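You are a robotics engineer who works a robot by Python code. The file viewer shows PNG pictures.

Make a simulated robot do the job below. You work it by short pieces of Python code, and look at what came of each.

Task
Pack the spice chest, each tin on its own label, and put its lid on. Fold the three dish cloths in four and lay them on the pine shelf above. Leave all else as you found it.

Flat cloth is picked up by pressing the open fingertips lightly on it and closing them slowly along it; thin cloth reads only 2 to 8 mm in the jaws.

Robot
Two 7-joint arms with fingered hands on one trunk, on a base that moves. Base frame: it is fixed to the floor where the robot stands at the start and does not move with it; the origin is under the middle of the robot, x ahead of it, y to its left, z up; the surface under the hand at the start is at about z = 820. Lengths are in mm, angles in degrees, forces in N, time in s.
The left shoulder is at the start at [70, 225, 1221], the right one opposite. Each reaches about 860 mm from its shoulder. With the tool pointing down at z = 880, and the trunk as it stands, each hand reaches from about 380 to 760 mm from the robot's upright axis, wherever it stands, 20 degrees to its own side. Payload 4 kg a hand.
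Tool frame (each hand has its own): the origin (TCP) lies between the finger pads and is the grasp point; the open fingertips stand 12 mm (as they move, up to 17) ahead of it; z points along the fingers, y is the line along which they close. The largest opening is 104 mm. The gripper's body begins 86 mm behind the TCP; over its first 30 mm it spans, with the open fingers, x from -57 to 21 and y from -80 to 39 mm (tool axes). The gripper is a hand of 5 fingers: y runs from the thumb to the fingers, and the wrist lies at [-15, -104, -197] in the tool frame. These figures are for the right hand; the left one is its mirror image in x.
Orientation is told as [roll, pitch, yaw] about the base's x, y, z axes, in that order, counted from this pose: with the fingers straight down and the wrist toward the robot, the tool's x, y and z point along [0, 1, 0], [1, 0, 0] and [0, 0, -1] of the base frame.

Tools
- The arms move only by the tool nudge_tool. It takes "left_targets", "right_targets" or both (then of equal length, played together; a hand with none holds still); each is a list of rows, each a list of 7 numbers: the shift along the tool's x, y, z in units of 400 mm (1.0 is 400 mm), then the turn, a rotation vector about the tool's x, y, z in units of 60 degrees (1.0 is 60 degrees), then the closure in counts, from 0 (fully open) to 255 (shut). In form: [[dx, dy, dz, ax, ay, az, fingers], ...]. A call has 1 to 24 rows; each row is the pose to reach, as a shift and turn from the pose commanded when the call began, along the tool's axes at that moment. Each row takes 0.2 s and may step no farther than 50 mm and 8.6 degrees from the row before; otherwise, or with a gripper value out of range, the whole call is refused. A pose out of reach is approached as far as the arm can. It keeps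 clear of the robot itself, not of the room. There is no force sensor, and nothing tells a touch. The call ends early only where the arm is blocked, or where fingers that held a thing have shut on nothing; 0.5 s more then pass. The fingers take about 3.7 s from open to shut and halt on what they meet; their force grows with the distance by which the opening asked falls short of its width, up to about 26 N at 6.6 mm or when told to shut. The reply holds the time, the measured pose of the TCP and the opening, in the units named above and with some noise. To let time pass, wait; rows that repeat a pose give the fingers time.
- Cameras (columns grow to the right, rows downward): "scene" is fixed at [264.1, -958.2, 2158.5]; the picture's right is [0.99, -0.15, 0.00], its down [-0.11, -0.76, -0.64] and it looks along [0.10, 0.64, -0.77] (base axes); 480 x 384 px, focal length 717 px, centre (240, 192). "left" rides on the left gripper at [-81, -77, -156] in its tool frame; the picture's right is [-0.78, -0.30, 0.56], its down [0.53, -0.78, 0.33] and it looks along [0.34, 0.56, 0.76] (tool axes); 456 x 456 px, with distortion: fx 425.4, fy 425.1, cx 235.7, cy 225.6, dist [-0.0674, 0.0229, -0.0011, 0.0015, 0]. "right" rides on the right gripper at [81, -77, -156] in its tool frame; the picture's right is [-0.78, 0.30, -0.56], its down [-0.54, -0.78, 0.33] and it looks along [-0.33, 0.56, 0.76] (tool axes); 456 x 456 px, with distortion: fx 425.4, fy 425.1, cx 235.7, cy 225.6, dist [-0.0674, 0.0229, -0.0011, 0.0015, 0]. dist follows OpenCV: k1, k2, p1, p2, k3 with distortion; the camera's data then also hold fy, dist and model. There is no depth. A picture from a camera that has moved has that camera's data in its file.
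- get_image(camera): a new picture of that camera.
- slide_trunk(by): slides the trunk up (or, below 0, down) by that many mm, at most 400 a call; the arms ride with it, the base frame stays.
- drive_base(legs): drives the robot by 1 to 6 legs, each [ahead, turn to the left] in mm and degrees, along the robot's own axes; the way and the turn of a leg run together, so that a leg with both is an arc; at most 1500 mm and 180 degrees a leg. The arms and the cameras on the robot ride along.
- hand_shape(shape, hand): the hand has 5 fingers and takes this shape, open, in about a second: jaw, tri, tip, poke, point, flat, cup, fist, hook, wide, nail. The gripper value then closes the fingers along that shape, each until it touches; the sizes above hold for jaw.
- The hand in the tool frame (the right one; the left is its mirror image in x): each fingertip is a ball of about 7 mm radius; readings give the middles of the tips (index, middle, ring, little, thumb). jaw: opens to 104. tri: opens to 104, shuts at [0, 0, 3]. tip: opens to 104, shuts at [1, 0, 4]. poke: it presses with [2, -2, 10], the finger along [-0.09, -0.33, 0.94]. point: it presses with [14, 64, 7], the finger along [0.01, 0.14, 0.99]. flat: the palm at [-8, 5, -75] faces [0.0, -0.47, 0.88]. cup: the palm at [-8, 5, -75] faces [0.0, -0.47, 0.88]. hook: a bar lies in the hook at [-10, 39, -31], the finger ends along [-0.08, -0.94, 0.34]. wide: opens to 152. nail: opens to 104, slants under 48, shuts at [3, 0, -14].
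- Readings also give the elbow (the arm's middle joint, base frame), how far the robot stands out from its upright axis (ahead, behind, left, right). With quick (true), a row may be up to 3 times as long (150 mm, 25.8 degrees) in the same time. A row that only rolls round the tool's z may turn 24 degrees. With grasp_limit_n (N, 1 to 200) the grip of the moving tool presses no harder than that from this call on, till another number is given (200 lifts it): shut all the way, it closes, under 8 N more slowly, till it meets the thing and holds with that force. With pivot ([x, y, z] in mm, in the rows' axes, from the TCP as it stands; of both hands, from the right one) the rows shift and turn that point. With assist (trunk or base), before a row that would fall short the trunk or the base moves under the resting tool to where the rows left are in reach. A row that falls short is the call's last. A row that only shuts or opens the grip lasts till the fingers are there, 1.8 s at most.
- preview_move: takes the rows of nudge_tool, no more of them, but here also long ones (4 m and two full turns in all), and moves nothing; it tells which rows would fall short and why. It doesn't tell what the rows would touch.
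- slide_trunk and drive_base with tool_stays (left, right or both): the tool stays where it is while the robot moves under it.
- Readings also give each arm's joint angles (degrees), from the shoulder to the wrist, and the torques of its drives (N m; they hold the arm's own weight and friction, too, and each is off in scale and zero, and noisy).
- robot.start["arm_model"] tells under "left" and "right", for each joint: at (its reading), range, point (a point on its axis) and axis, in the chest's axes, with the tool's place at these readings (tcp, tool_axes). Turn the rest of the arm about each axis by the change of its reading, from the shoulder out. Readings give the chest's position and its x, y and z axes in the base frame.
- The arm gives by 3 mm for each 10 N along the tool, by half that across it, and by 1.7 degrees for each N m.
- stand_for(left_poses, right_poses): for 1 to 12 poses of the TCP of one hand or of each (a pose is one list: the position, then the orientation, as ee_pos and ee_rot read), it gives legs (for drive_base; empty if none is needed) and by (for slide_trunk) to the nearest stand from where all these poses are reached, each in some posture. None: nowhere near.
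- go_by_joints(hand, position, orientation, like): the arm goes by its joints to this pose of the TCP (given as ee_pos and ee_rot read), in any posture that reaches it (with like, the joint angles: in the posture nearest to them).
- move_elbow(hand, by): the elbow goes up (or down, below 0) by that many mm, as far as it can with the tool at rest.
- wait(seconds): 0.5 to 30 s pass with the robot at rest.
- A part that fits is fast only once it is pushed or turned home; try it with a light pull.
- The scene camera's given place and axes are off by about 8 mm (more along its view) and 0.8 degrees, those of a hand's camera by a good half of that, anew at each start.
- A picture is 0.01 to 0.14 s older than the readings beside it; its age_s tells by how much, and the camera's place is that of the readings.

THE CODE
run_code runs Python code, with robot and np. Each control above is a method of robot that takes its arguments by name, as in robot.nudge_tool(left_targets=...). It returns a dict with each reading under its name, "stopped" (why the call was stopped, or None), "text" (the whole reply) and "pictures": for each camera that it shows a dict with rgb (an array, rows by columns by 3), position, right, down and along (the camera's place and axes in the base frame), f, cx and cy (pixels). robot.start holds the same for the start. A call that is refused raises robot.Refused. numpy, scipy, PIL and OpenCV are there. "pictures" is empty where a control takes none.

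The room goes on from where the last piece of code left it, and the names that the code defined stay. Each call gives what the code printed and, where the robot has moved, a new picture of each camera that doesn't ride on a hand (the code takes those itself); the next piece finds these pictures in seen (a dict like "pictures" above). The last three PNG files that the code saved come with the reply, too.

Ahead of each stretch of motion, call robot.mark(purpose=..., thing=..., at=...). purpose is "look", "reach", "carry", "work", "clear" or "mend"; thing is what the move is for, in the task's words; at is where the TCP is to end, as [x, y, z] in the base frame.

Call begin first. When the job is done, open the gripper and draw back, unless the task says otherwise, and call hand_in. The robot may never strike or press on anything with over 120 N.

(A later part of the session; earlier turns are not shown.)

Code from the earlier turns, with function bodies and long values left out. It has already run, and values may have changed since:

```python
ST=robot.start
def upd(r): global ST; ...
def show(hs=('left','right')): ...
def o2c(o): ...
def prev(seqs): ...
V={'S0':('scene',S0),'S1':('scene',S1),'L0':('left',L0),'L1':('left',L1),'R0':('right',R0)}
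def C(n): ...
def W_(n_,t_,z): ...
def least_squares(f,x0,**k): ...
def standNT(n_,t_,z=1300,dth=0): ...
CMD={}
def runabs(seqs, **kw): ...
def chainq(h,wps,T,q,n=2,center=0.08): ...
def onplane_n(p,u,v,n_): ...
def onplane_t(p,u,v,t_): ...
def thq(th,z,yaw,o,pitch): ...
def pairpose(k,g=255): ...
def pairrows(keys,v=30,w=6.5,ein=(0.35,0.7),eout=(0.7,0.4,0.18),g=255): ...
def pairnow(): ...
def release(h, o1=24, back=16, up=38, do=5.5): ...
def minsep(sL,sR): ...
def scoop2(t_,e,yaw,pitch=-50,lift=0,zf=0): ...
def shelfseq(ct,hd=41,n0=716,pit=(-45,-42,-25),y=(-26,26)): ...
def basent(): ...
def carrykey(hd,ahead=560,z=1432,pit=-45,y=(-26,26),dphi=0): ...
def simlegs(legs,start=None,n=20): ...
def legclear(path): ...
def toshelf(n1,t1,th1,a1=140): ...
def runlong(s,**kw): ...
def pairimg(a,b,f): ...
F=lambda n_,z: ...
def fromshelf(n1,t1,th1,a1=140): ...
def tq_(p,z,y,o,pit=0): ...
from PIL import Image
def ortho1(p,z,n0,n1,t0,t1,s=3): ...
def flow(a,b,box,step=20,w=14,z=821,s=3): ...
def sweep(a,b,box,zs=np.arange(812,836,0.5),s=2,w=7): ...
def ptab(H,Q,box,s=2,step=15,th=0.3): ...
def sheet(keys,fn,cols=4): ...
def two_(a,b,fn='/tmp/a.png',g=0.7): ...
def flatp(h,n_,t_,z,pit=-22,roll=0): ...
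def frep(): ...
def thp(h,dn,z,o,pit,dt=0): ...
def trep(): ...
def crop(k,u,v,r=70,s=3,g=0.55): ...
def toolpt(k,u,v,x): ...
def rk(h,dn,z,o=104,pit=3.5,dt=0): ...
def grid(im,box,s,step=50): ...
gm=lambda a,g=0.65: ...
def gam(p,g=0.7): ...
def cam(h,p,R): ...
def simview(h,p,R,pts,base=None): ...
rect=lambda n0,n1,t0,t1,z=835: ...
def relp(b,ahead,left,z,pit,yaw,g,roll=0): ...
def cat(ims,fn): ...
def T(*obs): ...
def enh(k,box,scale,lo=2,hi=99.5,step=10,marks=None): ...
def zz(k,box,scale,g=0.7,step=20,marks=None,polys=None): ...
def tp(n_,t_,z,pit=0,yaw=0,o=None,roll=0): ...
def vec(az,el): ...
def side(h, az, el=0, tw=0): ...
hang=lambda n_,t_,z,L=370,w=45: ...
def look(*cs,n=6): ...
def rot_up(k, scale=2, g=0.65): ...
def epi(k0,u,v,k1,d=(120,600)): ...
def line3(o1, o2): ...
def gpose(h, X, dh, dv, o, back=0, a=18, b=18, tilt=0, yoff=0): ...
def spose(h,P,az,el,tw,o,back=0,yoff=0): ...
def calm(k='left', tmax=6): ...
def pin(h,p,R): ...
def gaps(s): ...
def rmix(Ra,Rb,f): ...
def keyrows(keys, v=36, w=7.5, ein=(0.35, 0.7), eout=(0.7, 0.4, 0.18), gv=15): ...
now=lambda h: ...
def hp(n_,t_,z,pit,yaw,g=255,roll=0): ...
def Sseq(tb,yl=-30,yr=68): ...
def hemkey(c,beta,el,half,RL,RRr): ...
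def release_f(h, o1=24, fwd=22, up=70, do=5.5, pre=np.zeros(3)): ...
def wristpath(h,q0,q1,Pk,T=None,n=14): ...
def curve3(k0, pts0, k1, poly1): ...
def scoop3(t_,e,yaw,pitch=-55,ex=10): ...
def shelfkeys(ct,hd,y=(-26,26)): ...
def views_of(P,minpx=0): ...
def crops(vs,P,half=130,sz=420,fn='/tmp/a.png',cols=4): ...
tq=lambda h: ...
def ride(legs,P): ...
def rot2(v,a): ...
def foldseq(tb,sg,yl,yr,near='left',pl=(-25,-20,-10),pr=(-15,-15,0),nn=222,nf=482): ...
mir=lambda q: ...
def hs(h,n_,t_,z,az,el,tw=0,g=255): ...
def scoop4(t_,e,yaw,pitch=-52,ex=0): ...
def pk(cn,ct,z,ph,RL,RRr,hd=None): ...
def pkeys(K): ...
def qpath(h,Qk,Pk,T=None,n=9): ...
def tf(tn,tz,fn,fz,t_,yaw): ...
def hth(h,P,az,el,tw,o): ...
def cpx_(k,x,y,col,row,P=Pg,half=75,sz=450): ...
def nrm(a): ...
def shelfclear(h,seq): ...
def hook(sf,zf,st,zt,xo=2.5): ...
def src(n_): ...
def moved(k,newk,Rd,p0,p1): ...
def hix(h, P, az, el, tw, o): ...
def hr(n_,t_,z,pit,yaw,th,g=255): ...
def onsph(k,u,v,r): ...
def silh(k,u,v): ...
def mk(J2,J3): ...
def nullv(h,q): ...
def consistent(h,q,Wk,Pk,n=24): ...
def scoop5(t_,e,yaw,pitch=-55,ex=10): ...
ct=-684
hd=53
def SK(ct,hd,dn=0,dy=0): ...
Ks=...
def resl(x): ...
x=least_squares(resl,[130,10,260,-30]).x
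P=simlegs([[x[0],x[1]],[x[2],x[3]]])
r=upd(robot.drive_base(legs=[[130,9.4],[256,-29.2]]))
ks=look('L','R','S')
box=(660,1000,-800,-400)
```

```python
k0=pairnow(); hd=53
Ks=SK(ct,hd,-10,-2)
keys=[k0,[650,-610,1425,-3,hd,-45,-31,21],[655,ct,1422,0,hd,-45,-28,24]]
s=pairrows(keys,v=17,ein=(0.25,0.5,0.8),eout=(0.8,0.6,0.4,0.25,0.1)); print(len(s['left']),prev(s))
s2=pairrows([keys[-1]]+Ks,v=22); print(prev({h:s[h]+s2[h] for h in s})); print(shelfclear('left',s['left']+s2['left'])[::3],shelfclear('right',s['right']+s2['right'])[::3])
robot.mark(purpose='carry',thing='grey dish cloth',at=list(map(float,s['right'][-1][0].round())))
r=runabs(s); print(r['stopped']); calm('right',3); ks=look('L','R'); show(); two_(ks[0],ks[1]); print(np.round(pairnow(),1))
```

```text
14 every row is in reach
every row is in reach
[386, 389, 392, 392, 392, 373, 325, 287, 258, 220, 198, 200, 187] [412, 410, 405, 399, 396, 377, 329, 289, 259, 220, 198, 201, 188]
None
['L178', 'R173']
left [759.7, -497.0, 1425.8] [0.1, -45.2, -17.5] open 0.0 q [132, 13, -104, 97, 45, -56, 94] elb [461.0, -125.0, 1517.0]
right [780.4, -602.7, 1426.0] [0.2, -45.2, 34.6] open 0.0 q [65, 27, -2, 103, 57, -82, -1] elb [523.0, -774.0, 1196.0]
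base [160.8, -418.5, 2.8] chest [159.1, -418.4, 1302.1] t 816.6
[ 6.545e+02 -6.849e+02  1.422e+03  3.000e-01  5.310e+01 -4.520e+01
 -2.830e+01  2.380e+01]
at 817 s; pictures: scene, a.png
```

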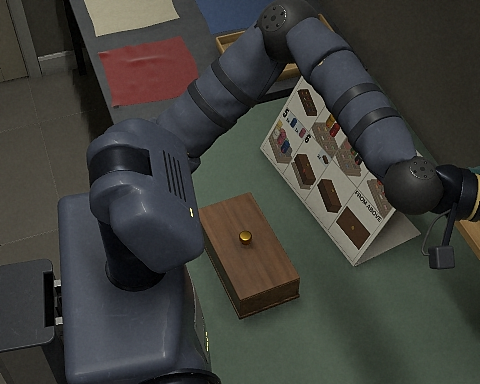

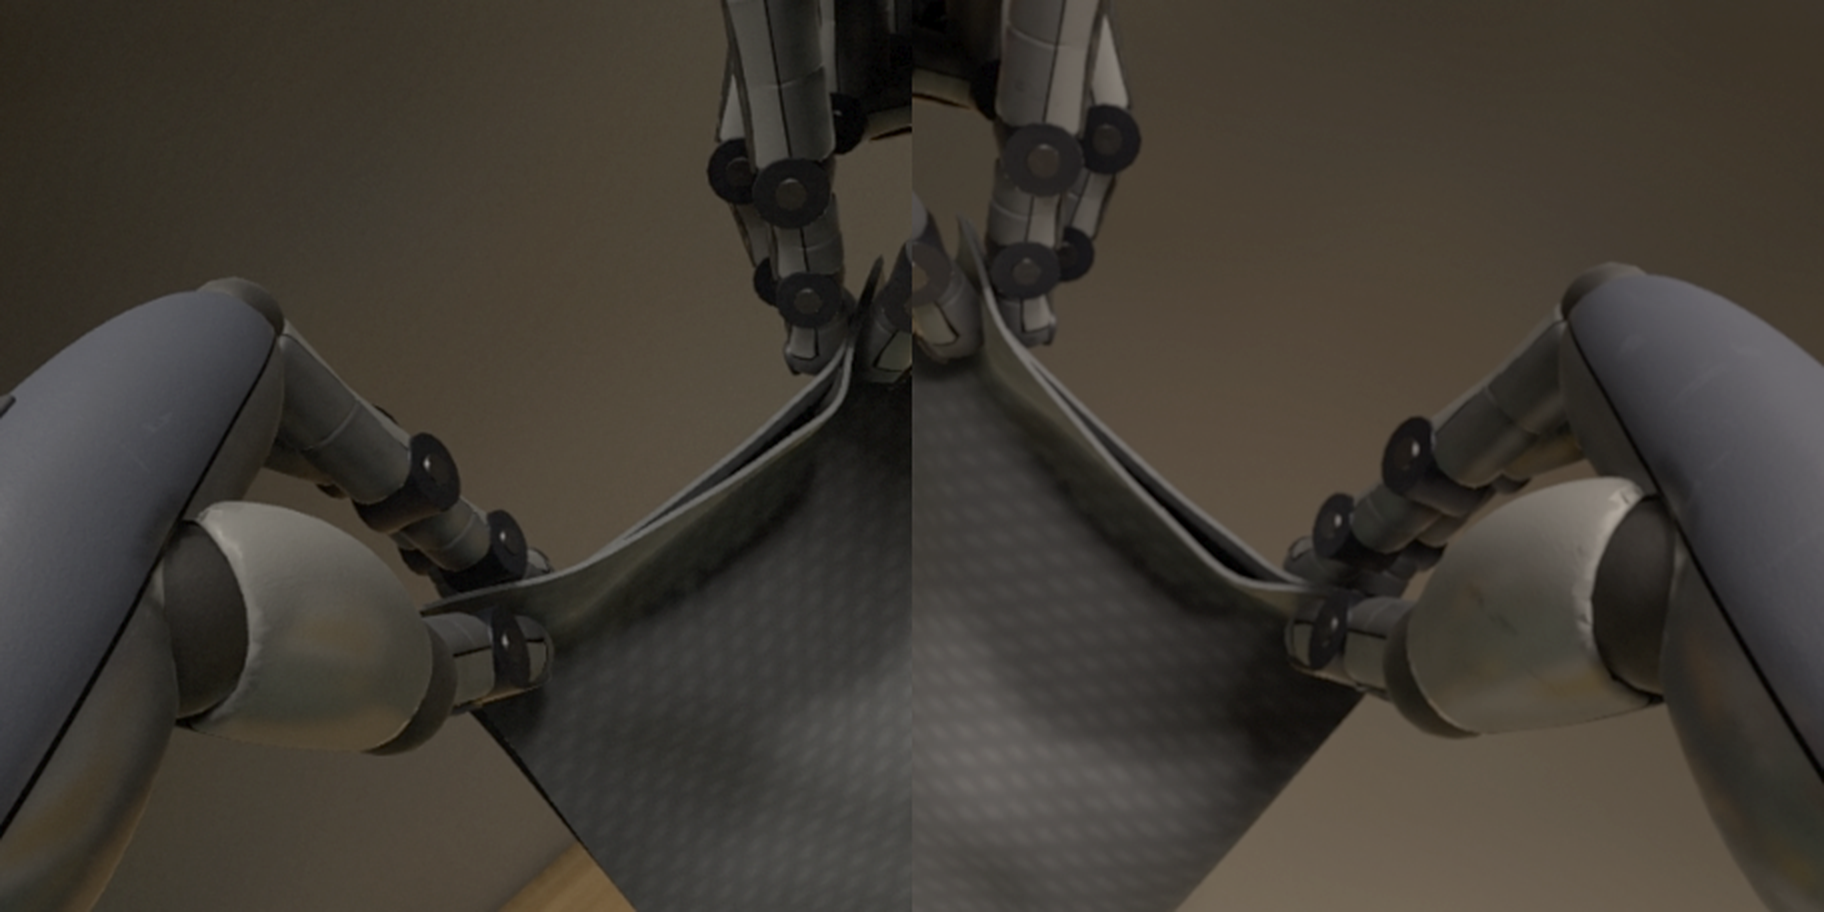

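```python
for n_ in (660,675):
    print(n_,onplane_n(C('L178'),240,358,n_),onplane_n(C('L178'),318,455,n_),onplane_n(C('R173'),225,351,n_),onplane_n(C('R173'),132,455,n_))
s=pairrows([pairnow()[:4]+[hd,-45,-28,24]]+Ks[:5],v=21); print(len(s['left']),prev(s))
```

```text
660 [ 660.  -612.4 1404.8] [ 660.  -611.1 1340.3] [ 660.  -756.  1403.2] [ 660.  -752.8 1329.3]
675 [ 675.  -611.6 1398.7] [ 675.  -610.2 1329.2] [ 675.  -757.5 1397.2] [ 675.  -754.1 1317.4]
19 every row is in reach
at 817 s; pictures: scene
```

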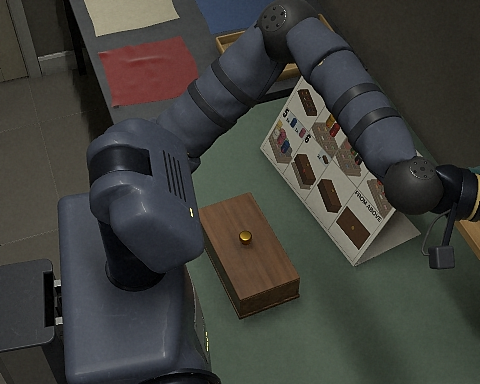

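```python
ct=-686; Ks=SK(ct,hd,-10,-2)
k0=pairnow()[:4]+[hd,-45,-28,24]
s=pairrows([k0]+Ks[:7]+[(772,ct,1210,0,hd,-28,-26.5,25.5)],v=20); pv=prev(s); print(len(s['left']),pv)
robot.mark(purpose='work',thing='grey dish cloth (second fold, on the pine shelf)',at=list(map(float,s['right'][-1][0].round())))
r=runlong(s); print(r['stopped']); calm('right',2); ks=look('L','R'); show(); two_(ks[0],ks[1]); print(np.round(pairnow(),1))
box=(660,960,-800,-540)
cat([grid(gm(ortho1(C(k),1174,*box,s=3),0.6),box,3) for k in ks[:2]],'/tmp/b.png')
```

```text
26 every row is in reach
None
['L179', 'R174']
left [876.7, -476.9, 1213.8] [-0.1, -28.0, -15.6] open 0.0 q [101, 8, -100, 74, 42, -49, 73] elb [541.0, -148.0, 1360.0]
right [896.5, -580.5, 1214.3] [0.2, -28.4, 36.4] open 0.0 q [57, 22, -12, 78, 54, -70, -20] elb [514.0, -743.0, 1148.0]
base [160.8, -418.5, 2.8] chest [159.4, -418.3, 1302.0] t 823.0
[ 771.9 -686.  1209.8   -0.    52.5  -28.2  -26.4   25.6]
at 823 s; pictures: scene, a.png, b.png
```

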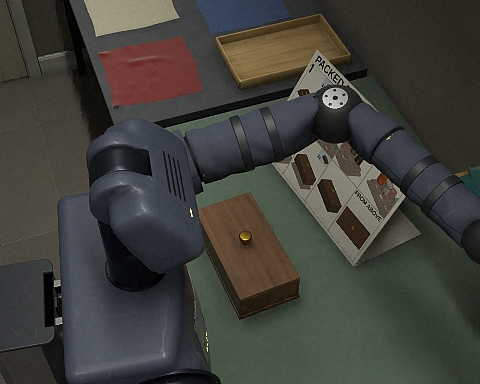

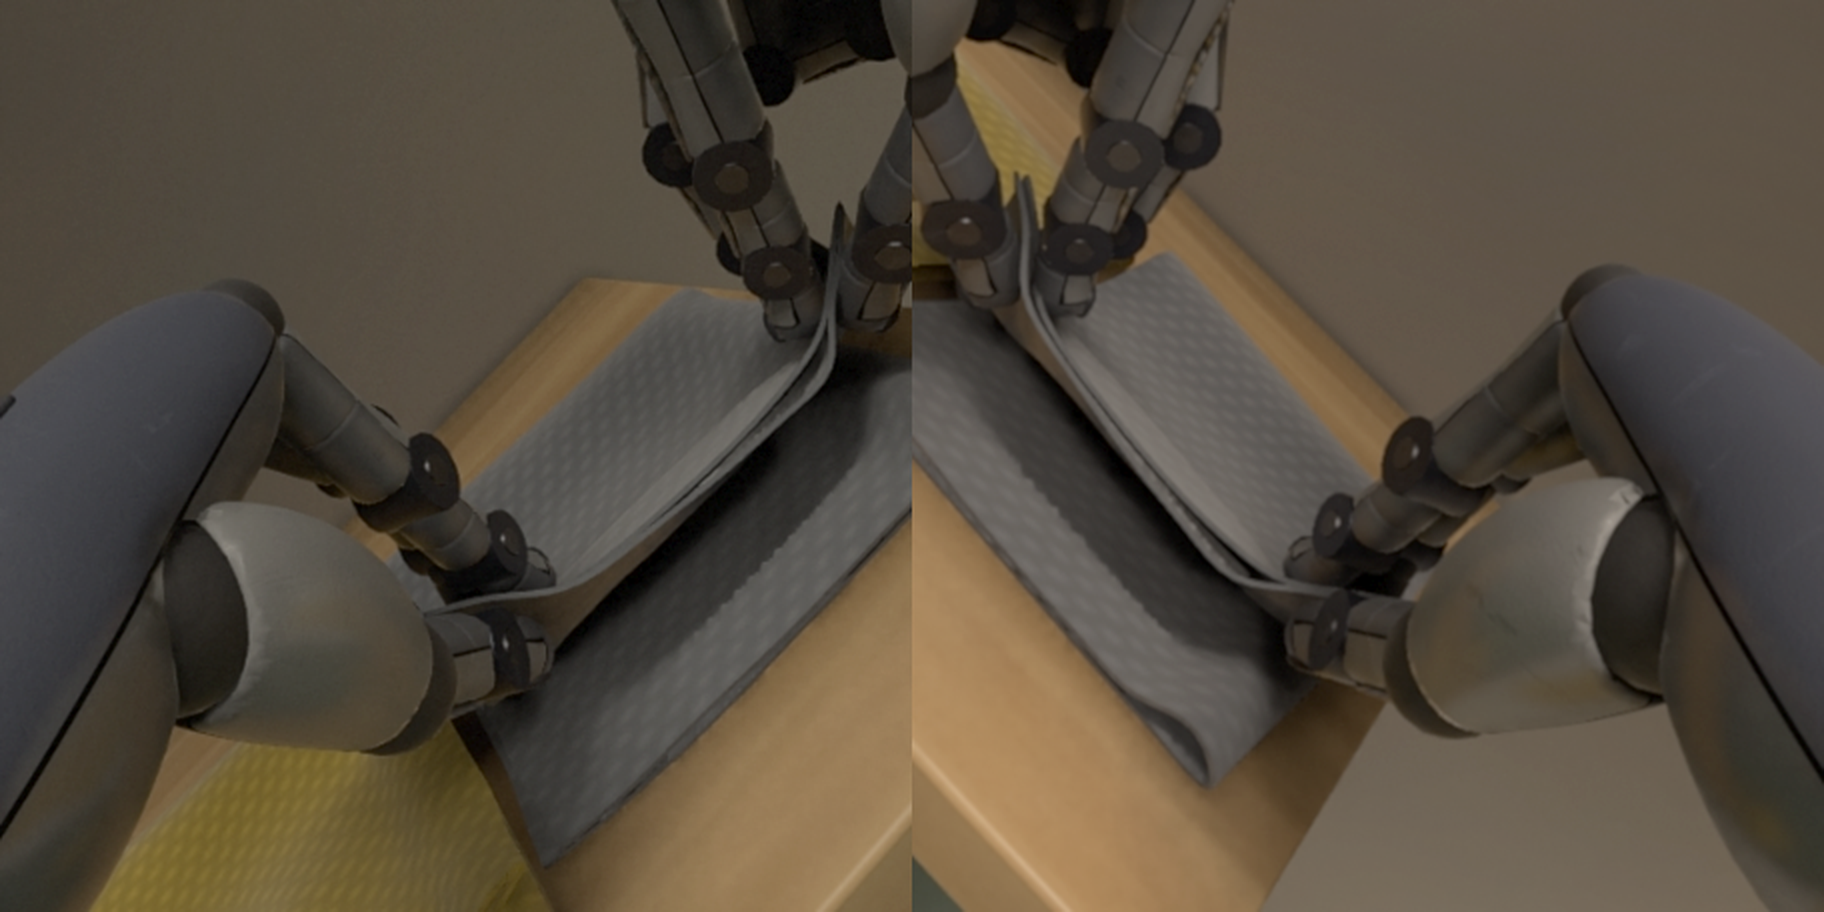

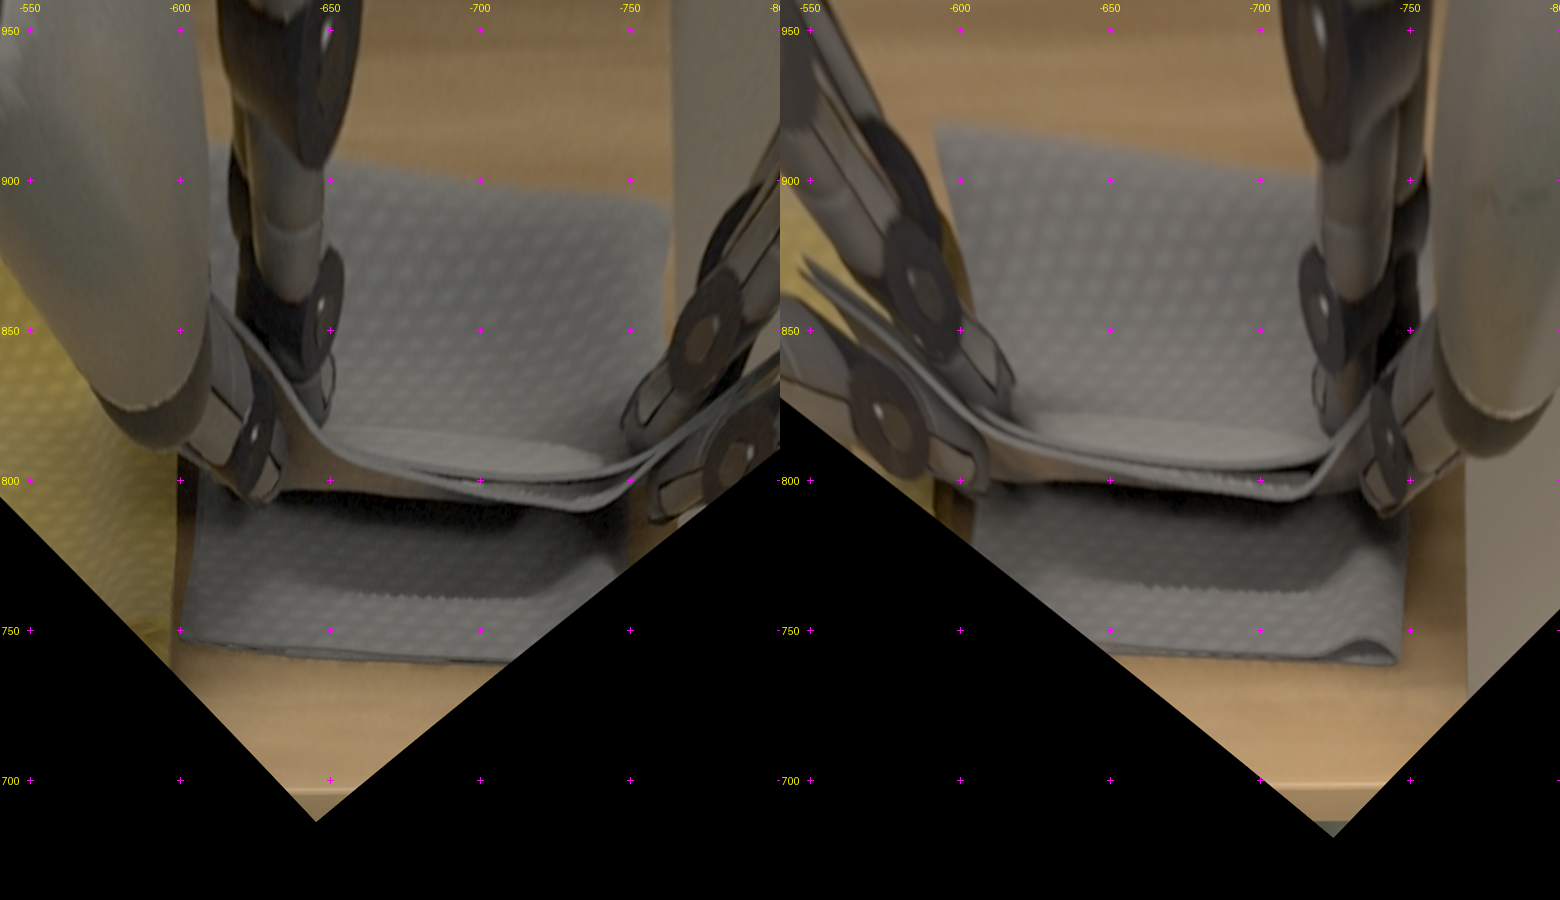

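```python
k0=pairnow(); k0[4]=hd
s=pairrows([k0,[766,-679,1202,-1.5,hd,-27,-27.5,24.5],[763,-676,1193,-2.5,hd,-26,-28,24]],v=7); print(len(s['left']),prev(s))
robot.mark(purpose='work',thing='grey dish cloth (second fold, on the pine shelf)',at=list(map(float,s['right'][-1][0].round())))
r=runabs(s); print(r['stopped']); ks=look('L','R'); show(); two_(ks[0],ks[1]); print(np.round(pairnow(),1))
cat([grid(gm(ortho1(C(k),1174,*box,s=3),0.6),box,3) for k in ks[:2]],'/tmp/b.png')
```

```text
6 every row is in reach
None
['L180', 'R175']
left [868.4, -468.5, 1196.8] [-0.1, -26.2, -17.0] open 0.0 q [101, 10, -101, 77, 43, -48, 73] elb [539.0, -137.0, 1359.0]
right [883.6, -572.8, 1196.9] [0.1, -25.8, 34.8] open 0.0 q [54, 22, -14, 83, 50, -71, -15] elb [507.0, -744.0, 1137.0]
base [160.8, -418.5, 2.8] chest [159.3, -418.2, 1302.2] t 824.7
[ 762.8 -676.1 1192.6   -2.6   52.5  -26.   -27.8   24. ]
at 825 s; pictures: scene, a.png, b.png
```

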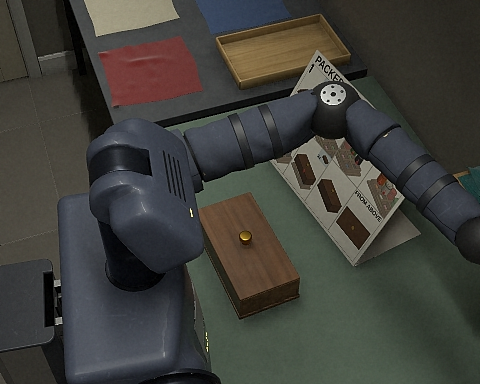

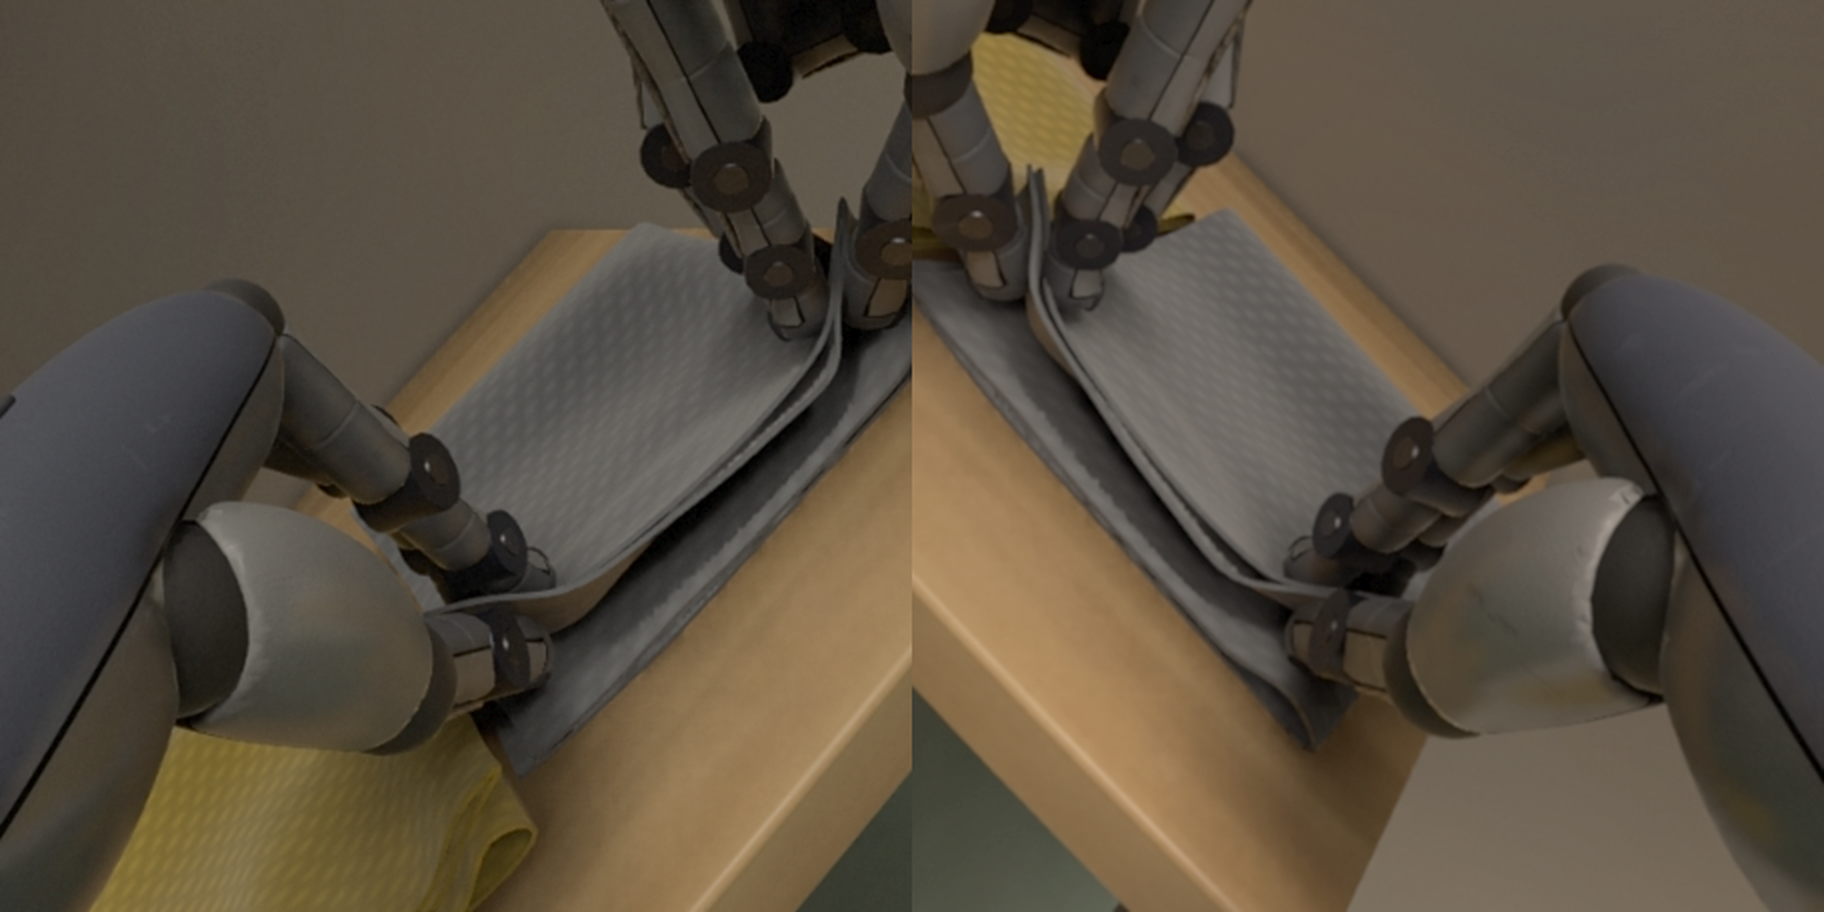

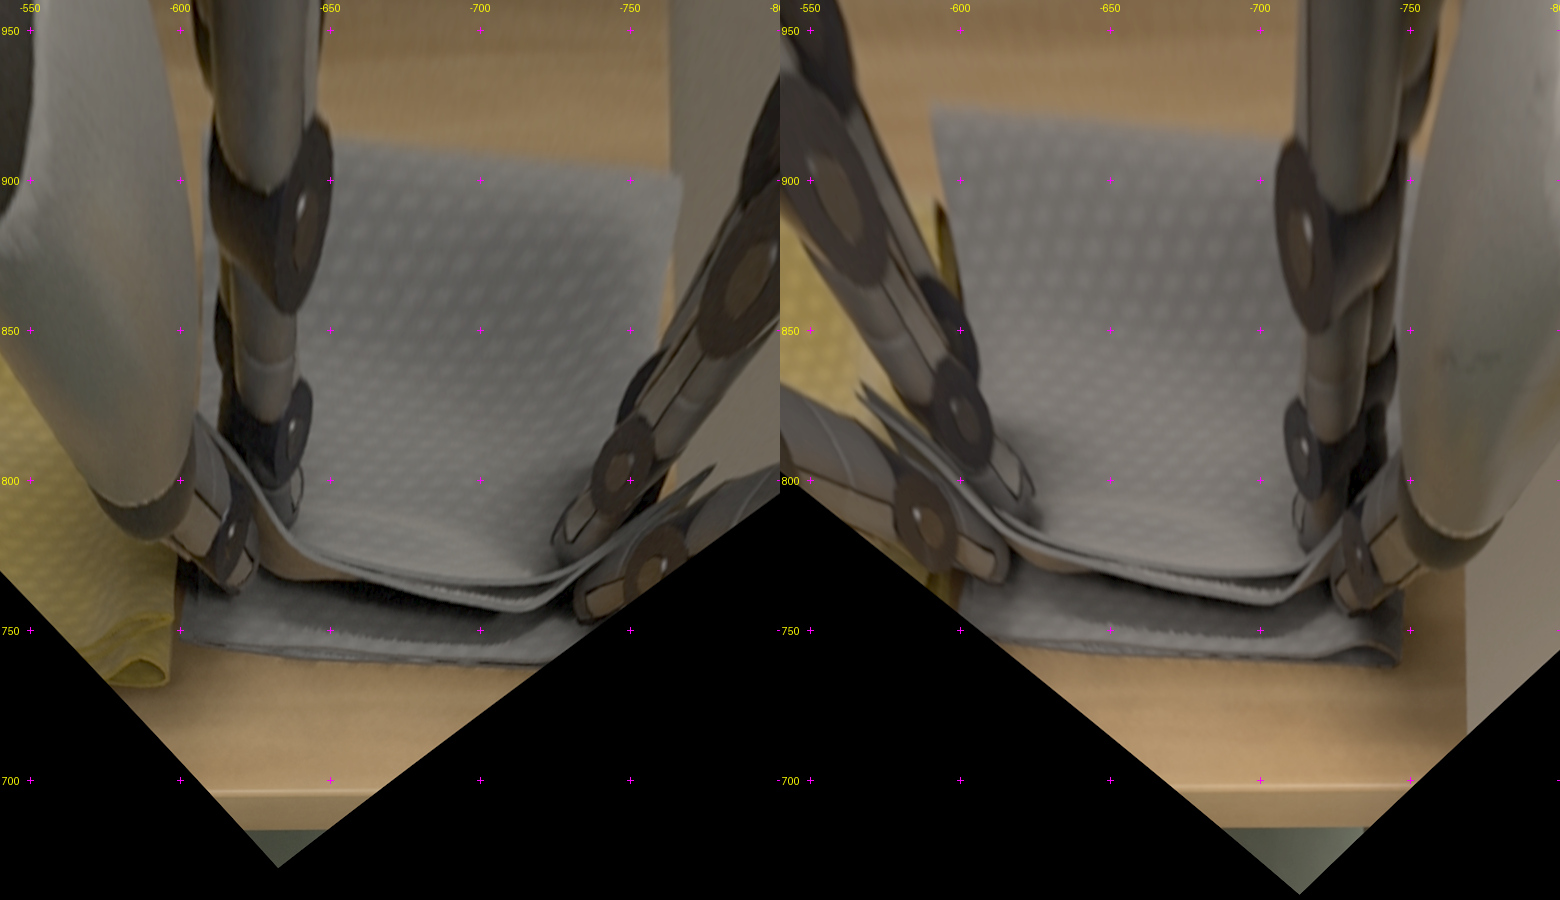

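```python
def release_d(h,az,o1=24,back=34,up=52,do=5.5):
    p,R=CMD[h]; th=p+R@np.array([0,-7.5,2.5]); y=vec(az,0); rows=[]
    for o in np.linspace(0,o1,int(np.ceil(o1/do))+1)[1:]:
        T_=th-y*o*0.95; rows.append((T_-R@np.array([0,-(o/2+7.5),2.5]),R,o2c(o)))
    p1=rows[-1][0]
    for b,u,o in [(0.45,0.12,4),(0.85,0.45,9),(1,0.85,14),(1,1,16)]: rows.append((p1-y*back*b+[0,0,up*u],R,o2c(o1+o)))
    return rows
s={'left':release_d('left',-12),'right':release_d('right',20)}; print(prev(s),minsep(s['left'],s['right']))
robot.mark(purpose='clear',thing='grey dish cloth',at=list(map(float,s['right'][-1][0].round())))
r=runabs(s); print(r['stopped']); calm('right',2); ks=look('L','R'); show(); two_(ks[0],ks[1])
cat([grid(gm(ortho1(C(k),1178,*box,s=3),0.6),box,3) for k in ks[:2]],'/tmp/b.png')
```

```text
every row is in reach [26, 27, 27, 28, 28, 37, 44, 47, 47]
None
['L181', 'R176']
left [821.9, -470.0, 1254.1] [0.1, -26.1, -17.0] open 39.8 q [107, 13, -98, 87, 48, -56, 74] elb [527.0, -119.0, 1396.0]
right [843.8, -596.4, 1254.6] [0.0, -25.9, 34.8] open 39.5 q [56, 25, -10, 91, 53, -80, -10] elb [507.0, -764.0, 1152.0]
base [160.8, -418.5, 2.8] chest [159.3, -418.3, 1301.3] t 826.8
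at 827 s; pictures: scene, a.png, b.png
```

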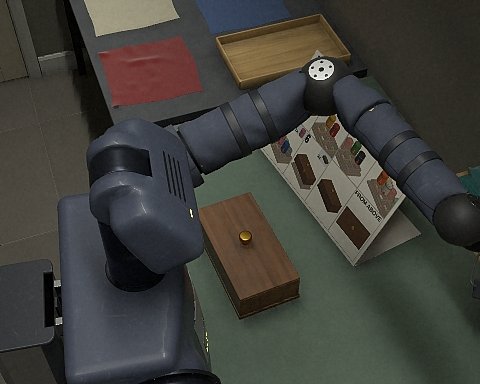

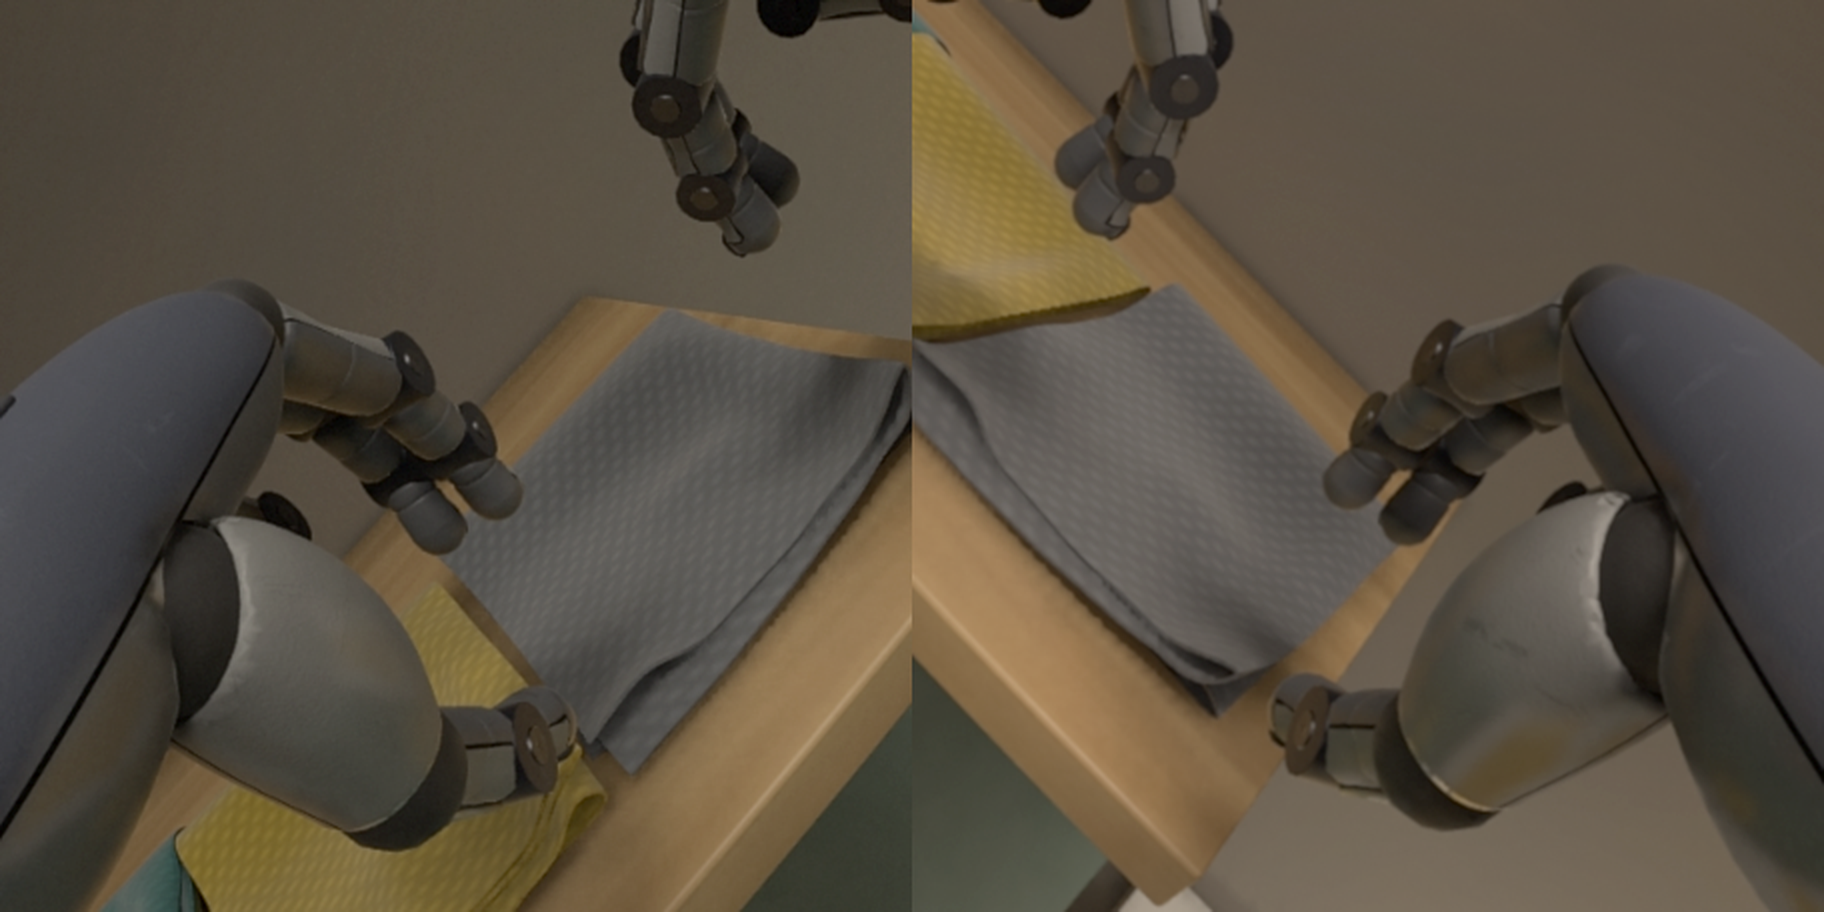

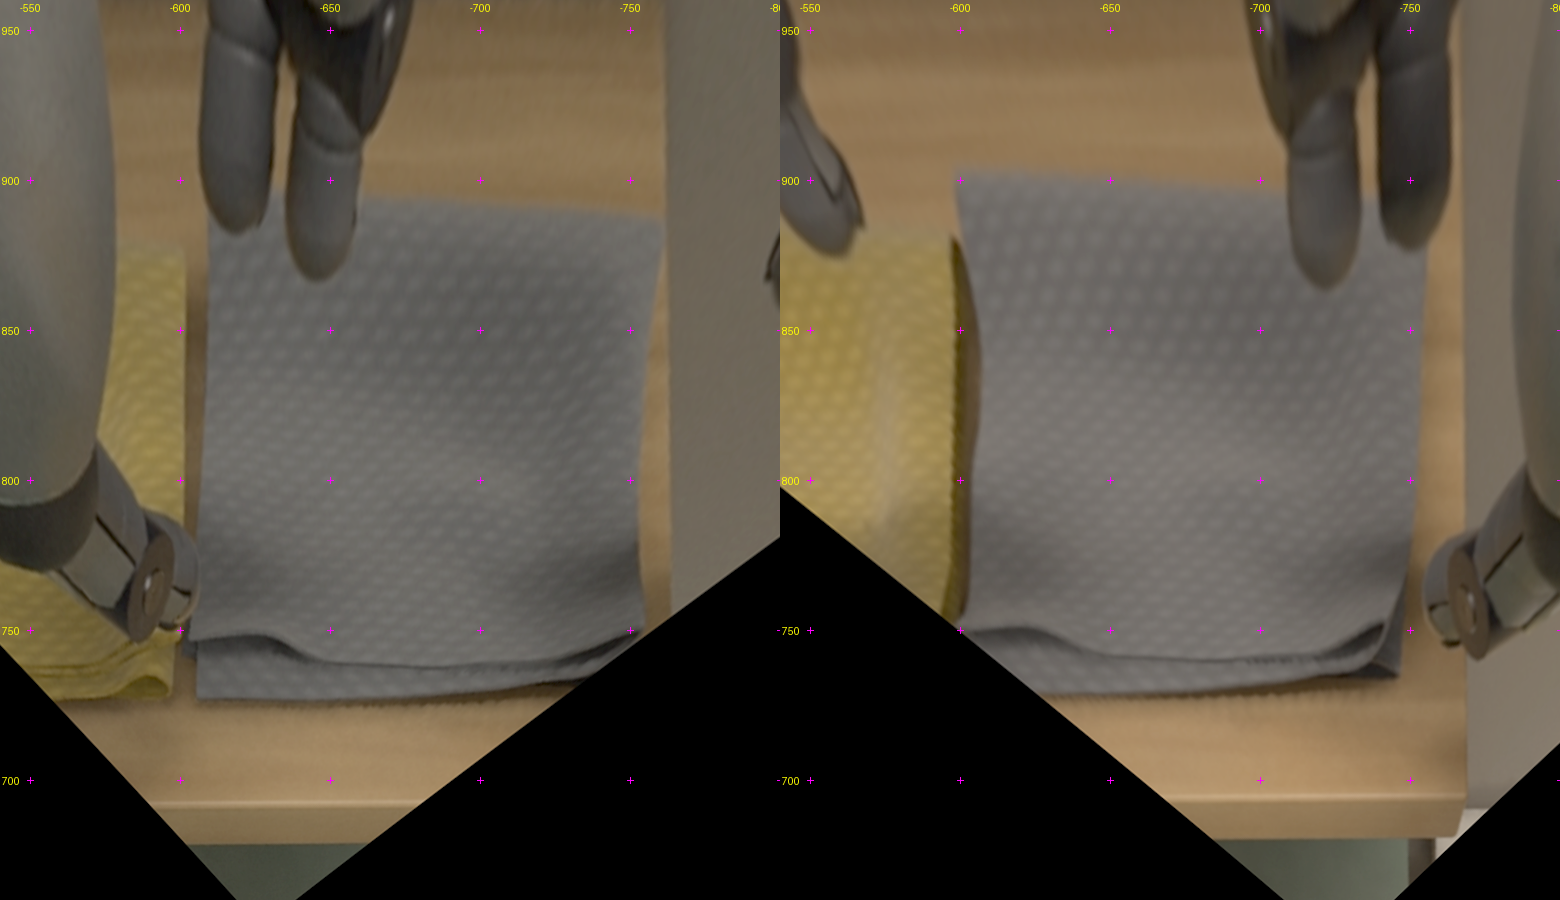

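```python
tL=tp(590,-470,1330,-25,-15,o=100); tR=tp(590,-740,1320,-22,15,o=100)
mL=tp(670,-570,1300,-26,-23,o=62); mR=tp(668,-742,1295,-24,21,o=62)
s=keyrows({'left':[now('left'),mL,tL],'right':[now('right'),mR,tR]},v=24); pv=prev(s); print(len(s['left']),pv,min(minsep(s['left'],s['right'])))
if 'every row' in pv:
    robot.mark(purpose='clear',thing='pine shelf',at=list(map(float,tR[0].round())))
    r=runabs(s); print(r['stopped']); ks=look('L','R','S'); show(); two_(ks[0],ks[1])
    box=(660,1000,-800,-240)
    cat([grid(gm(ortho1(C(k),1178,*box,s=1.6),0.6),box,1.6) for k in ks[:2]],'/tmp/b.png')
```

```text
13 every row is in reach 48
None
['L182', 'R177', 'S104']
left [668.2, -350.9, 1330.0] [0.1, -25.1, -4.4] open 100.5 q [122, 33, -91, 122, 60, -82, 86] elb [453.0, -15.0, 1456.0]
right [718.7, -615.8, 1319.9] [-0.2, -22.1, 26.2] open 98.0 q [60, 35, -9, 116, 55, -100, 15] elb [495.0, -812.0, 1182.0]
base [160.8, -418.5, 2.8] chest [159.4, -418.2, 1302.8] t 830.0
at 830 s; pictures: scene, a.png, b.png
```

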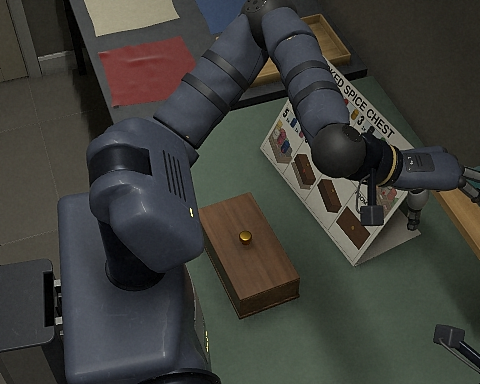

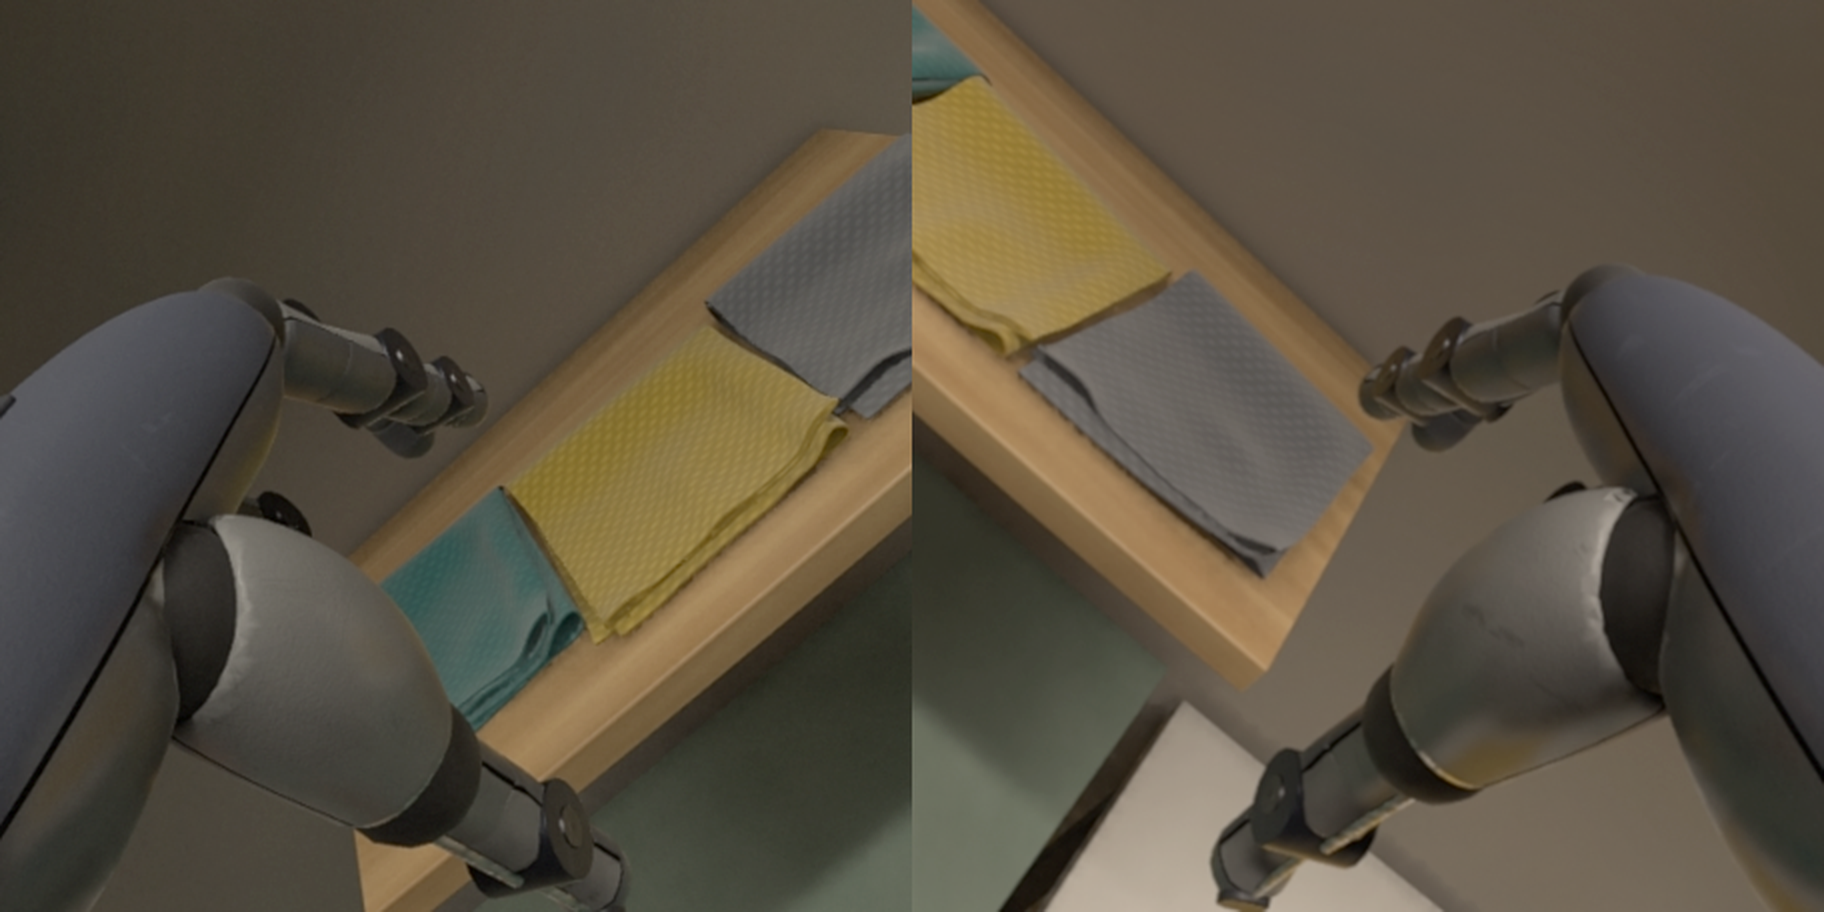

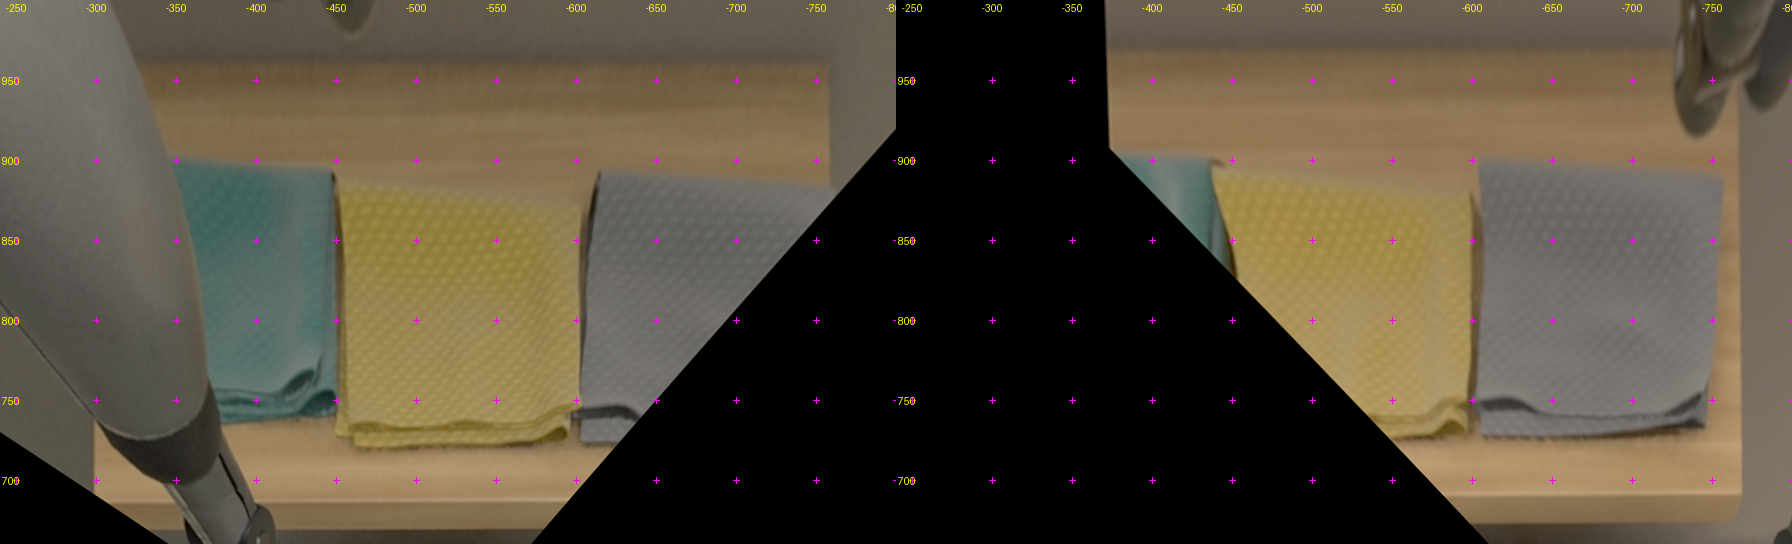

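```python
a=robot.start['pictures']['scene']['rgb']; 
ims=[np.array(Image.fromarray(gm(x,0.7)).resize((720,576),Image.LANCZOS)) for x in (a,V['S101'][1]['rgb'],V['S104'][1]['rgb'])]
cat(ims,'/tmp/a.png')
cat([zz('S101',(180,180,320,330),5,g=0.6),zz('S104',(180,180,320,330),5,g=0.6),zz('L172',(0,0,250,160),3,g=0.6)],'/tmp/b.png')
```

```text
at 830 s; pictures: none, as the robot has not moved
```

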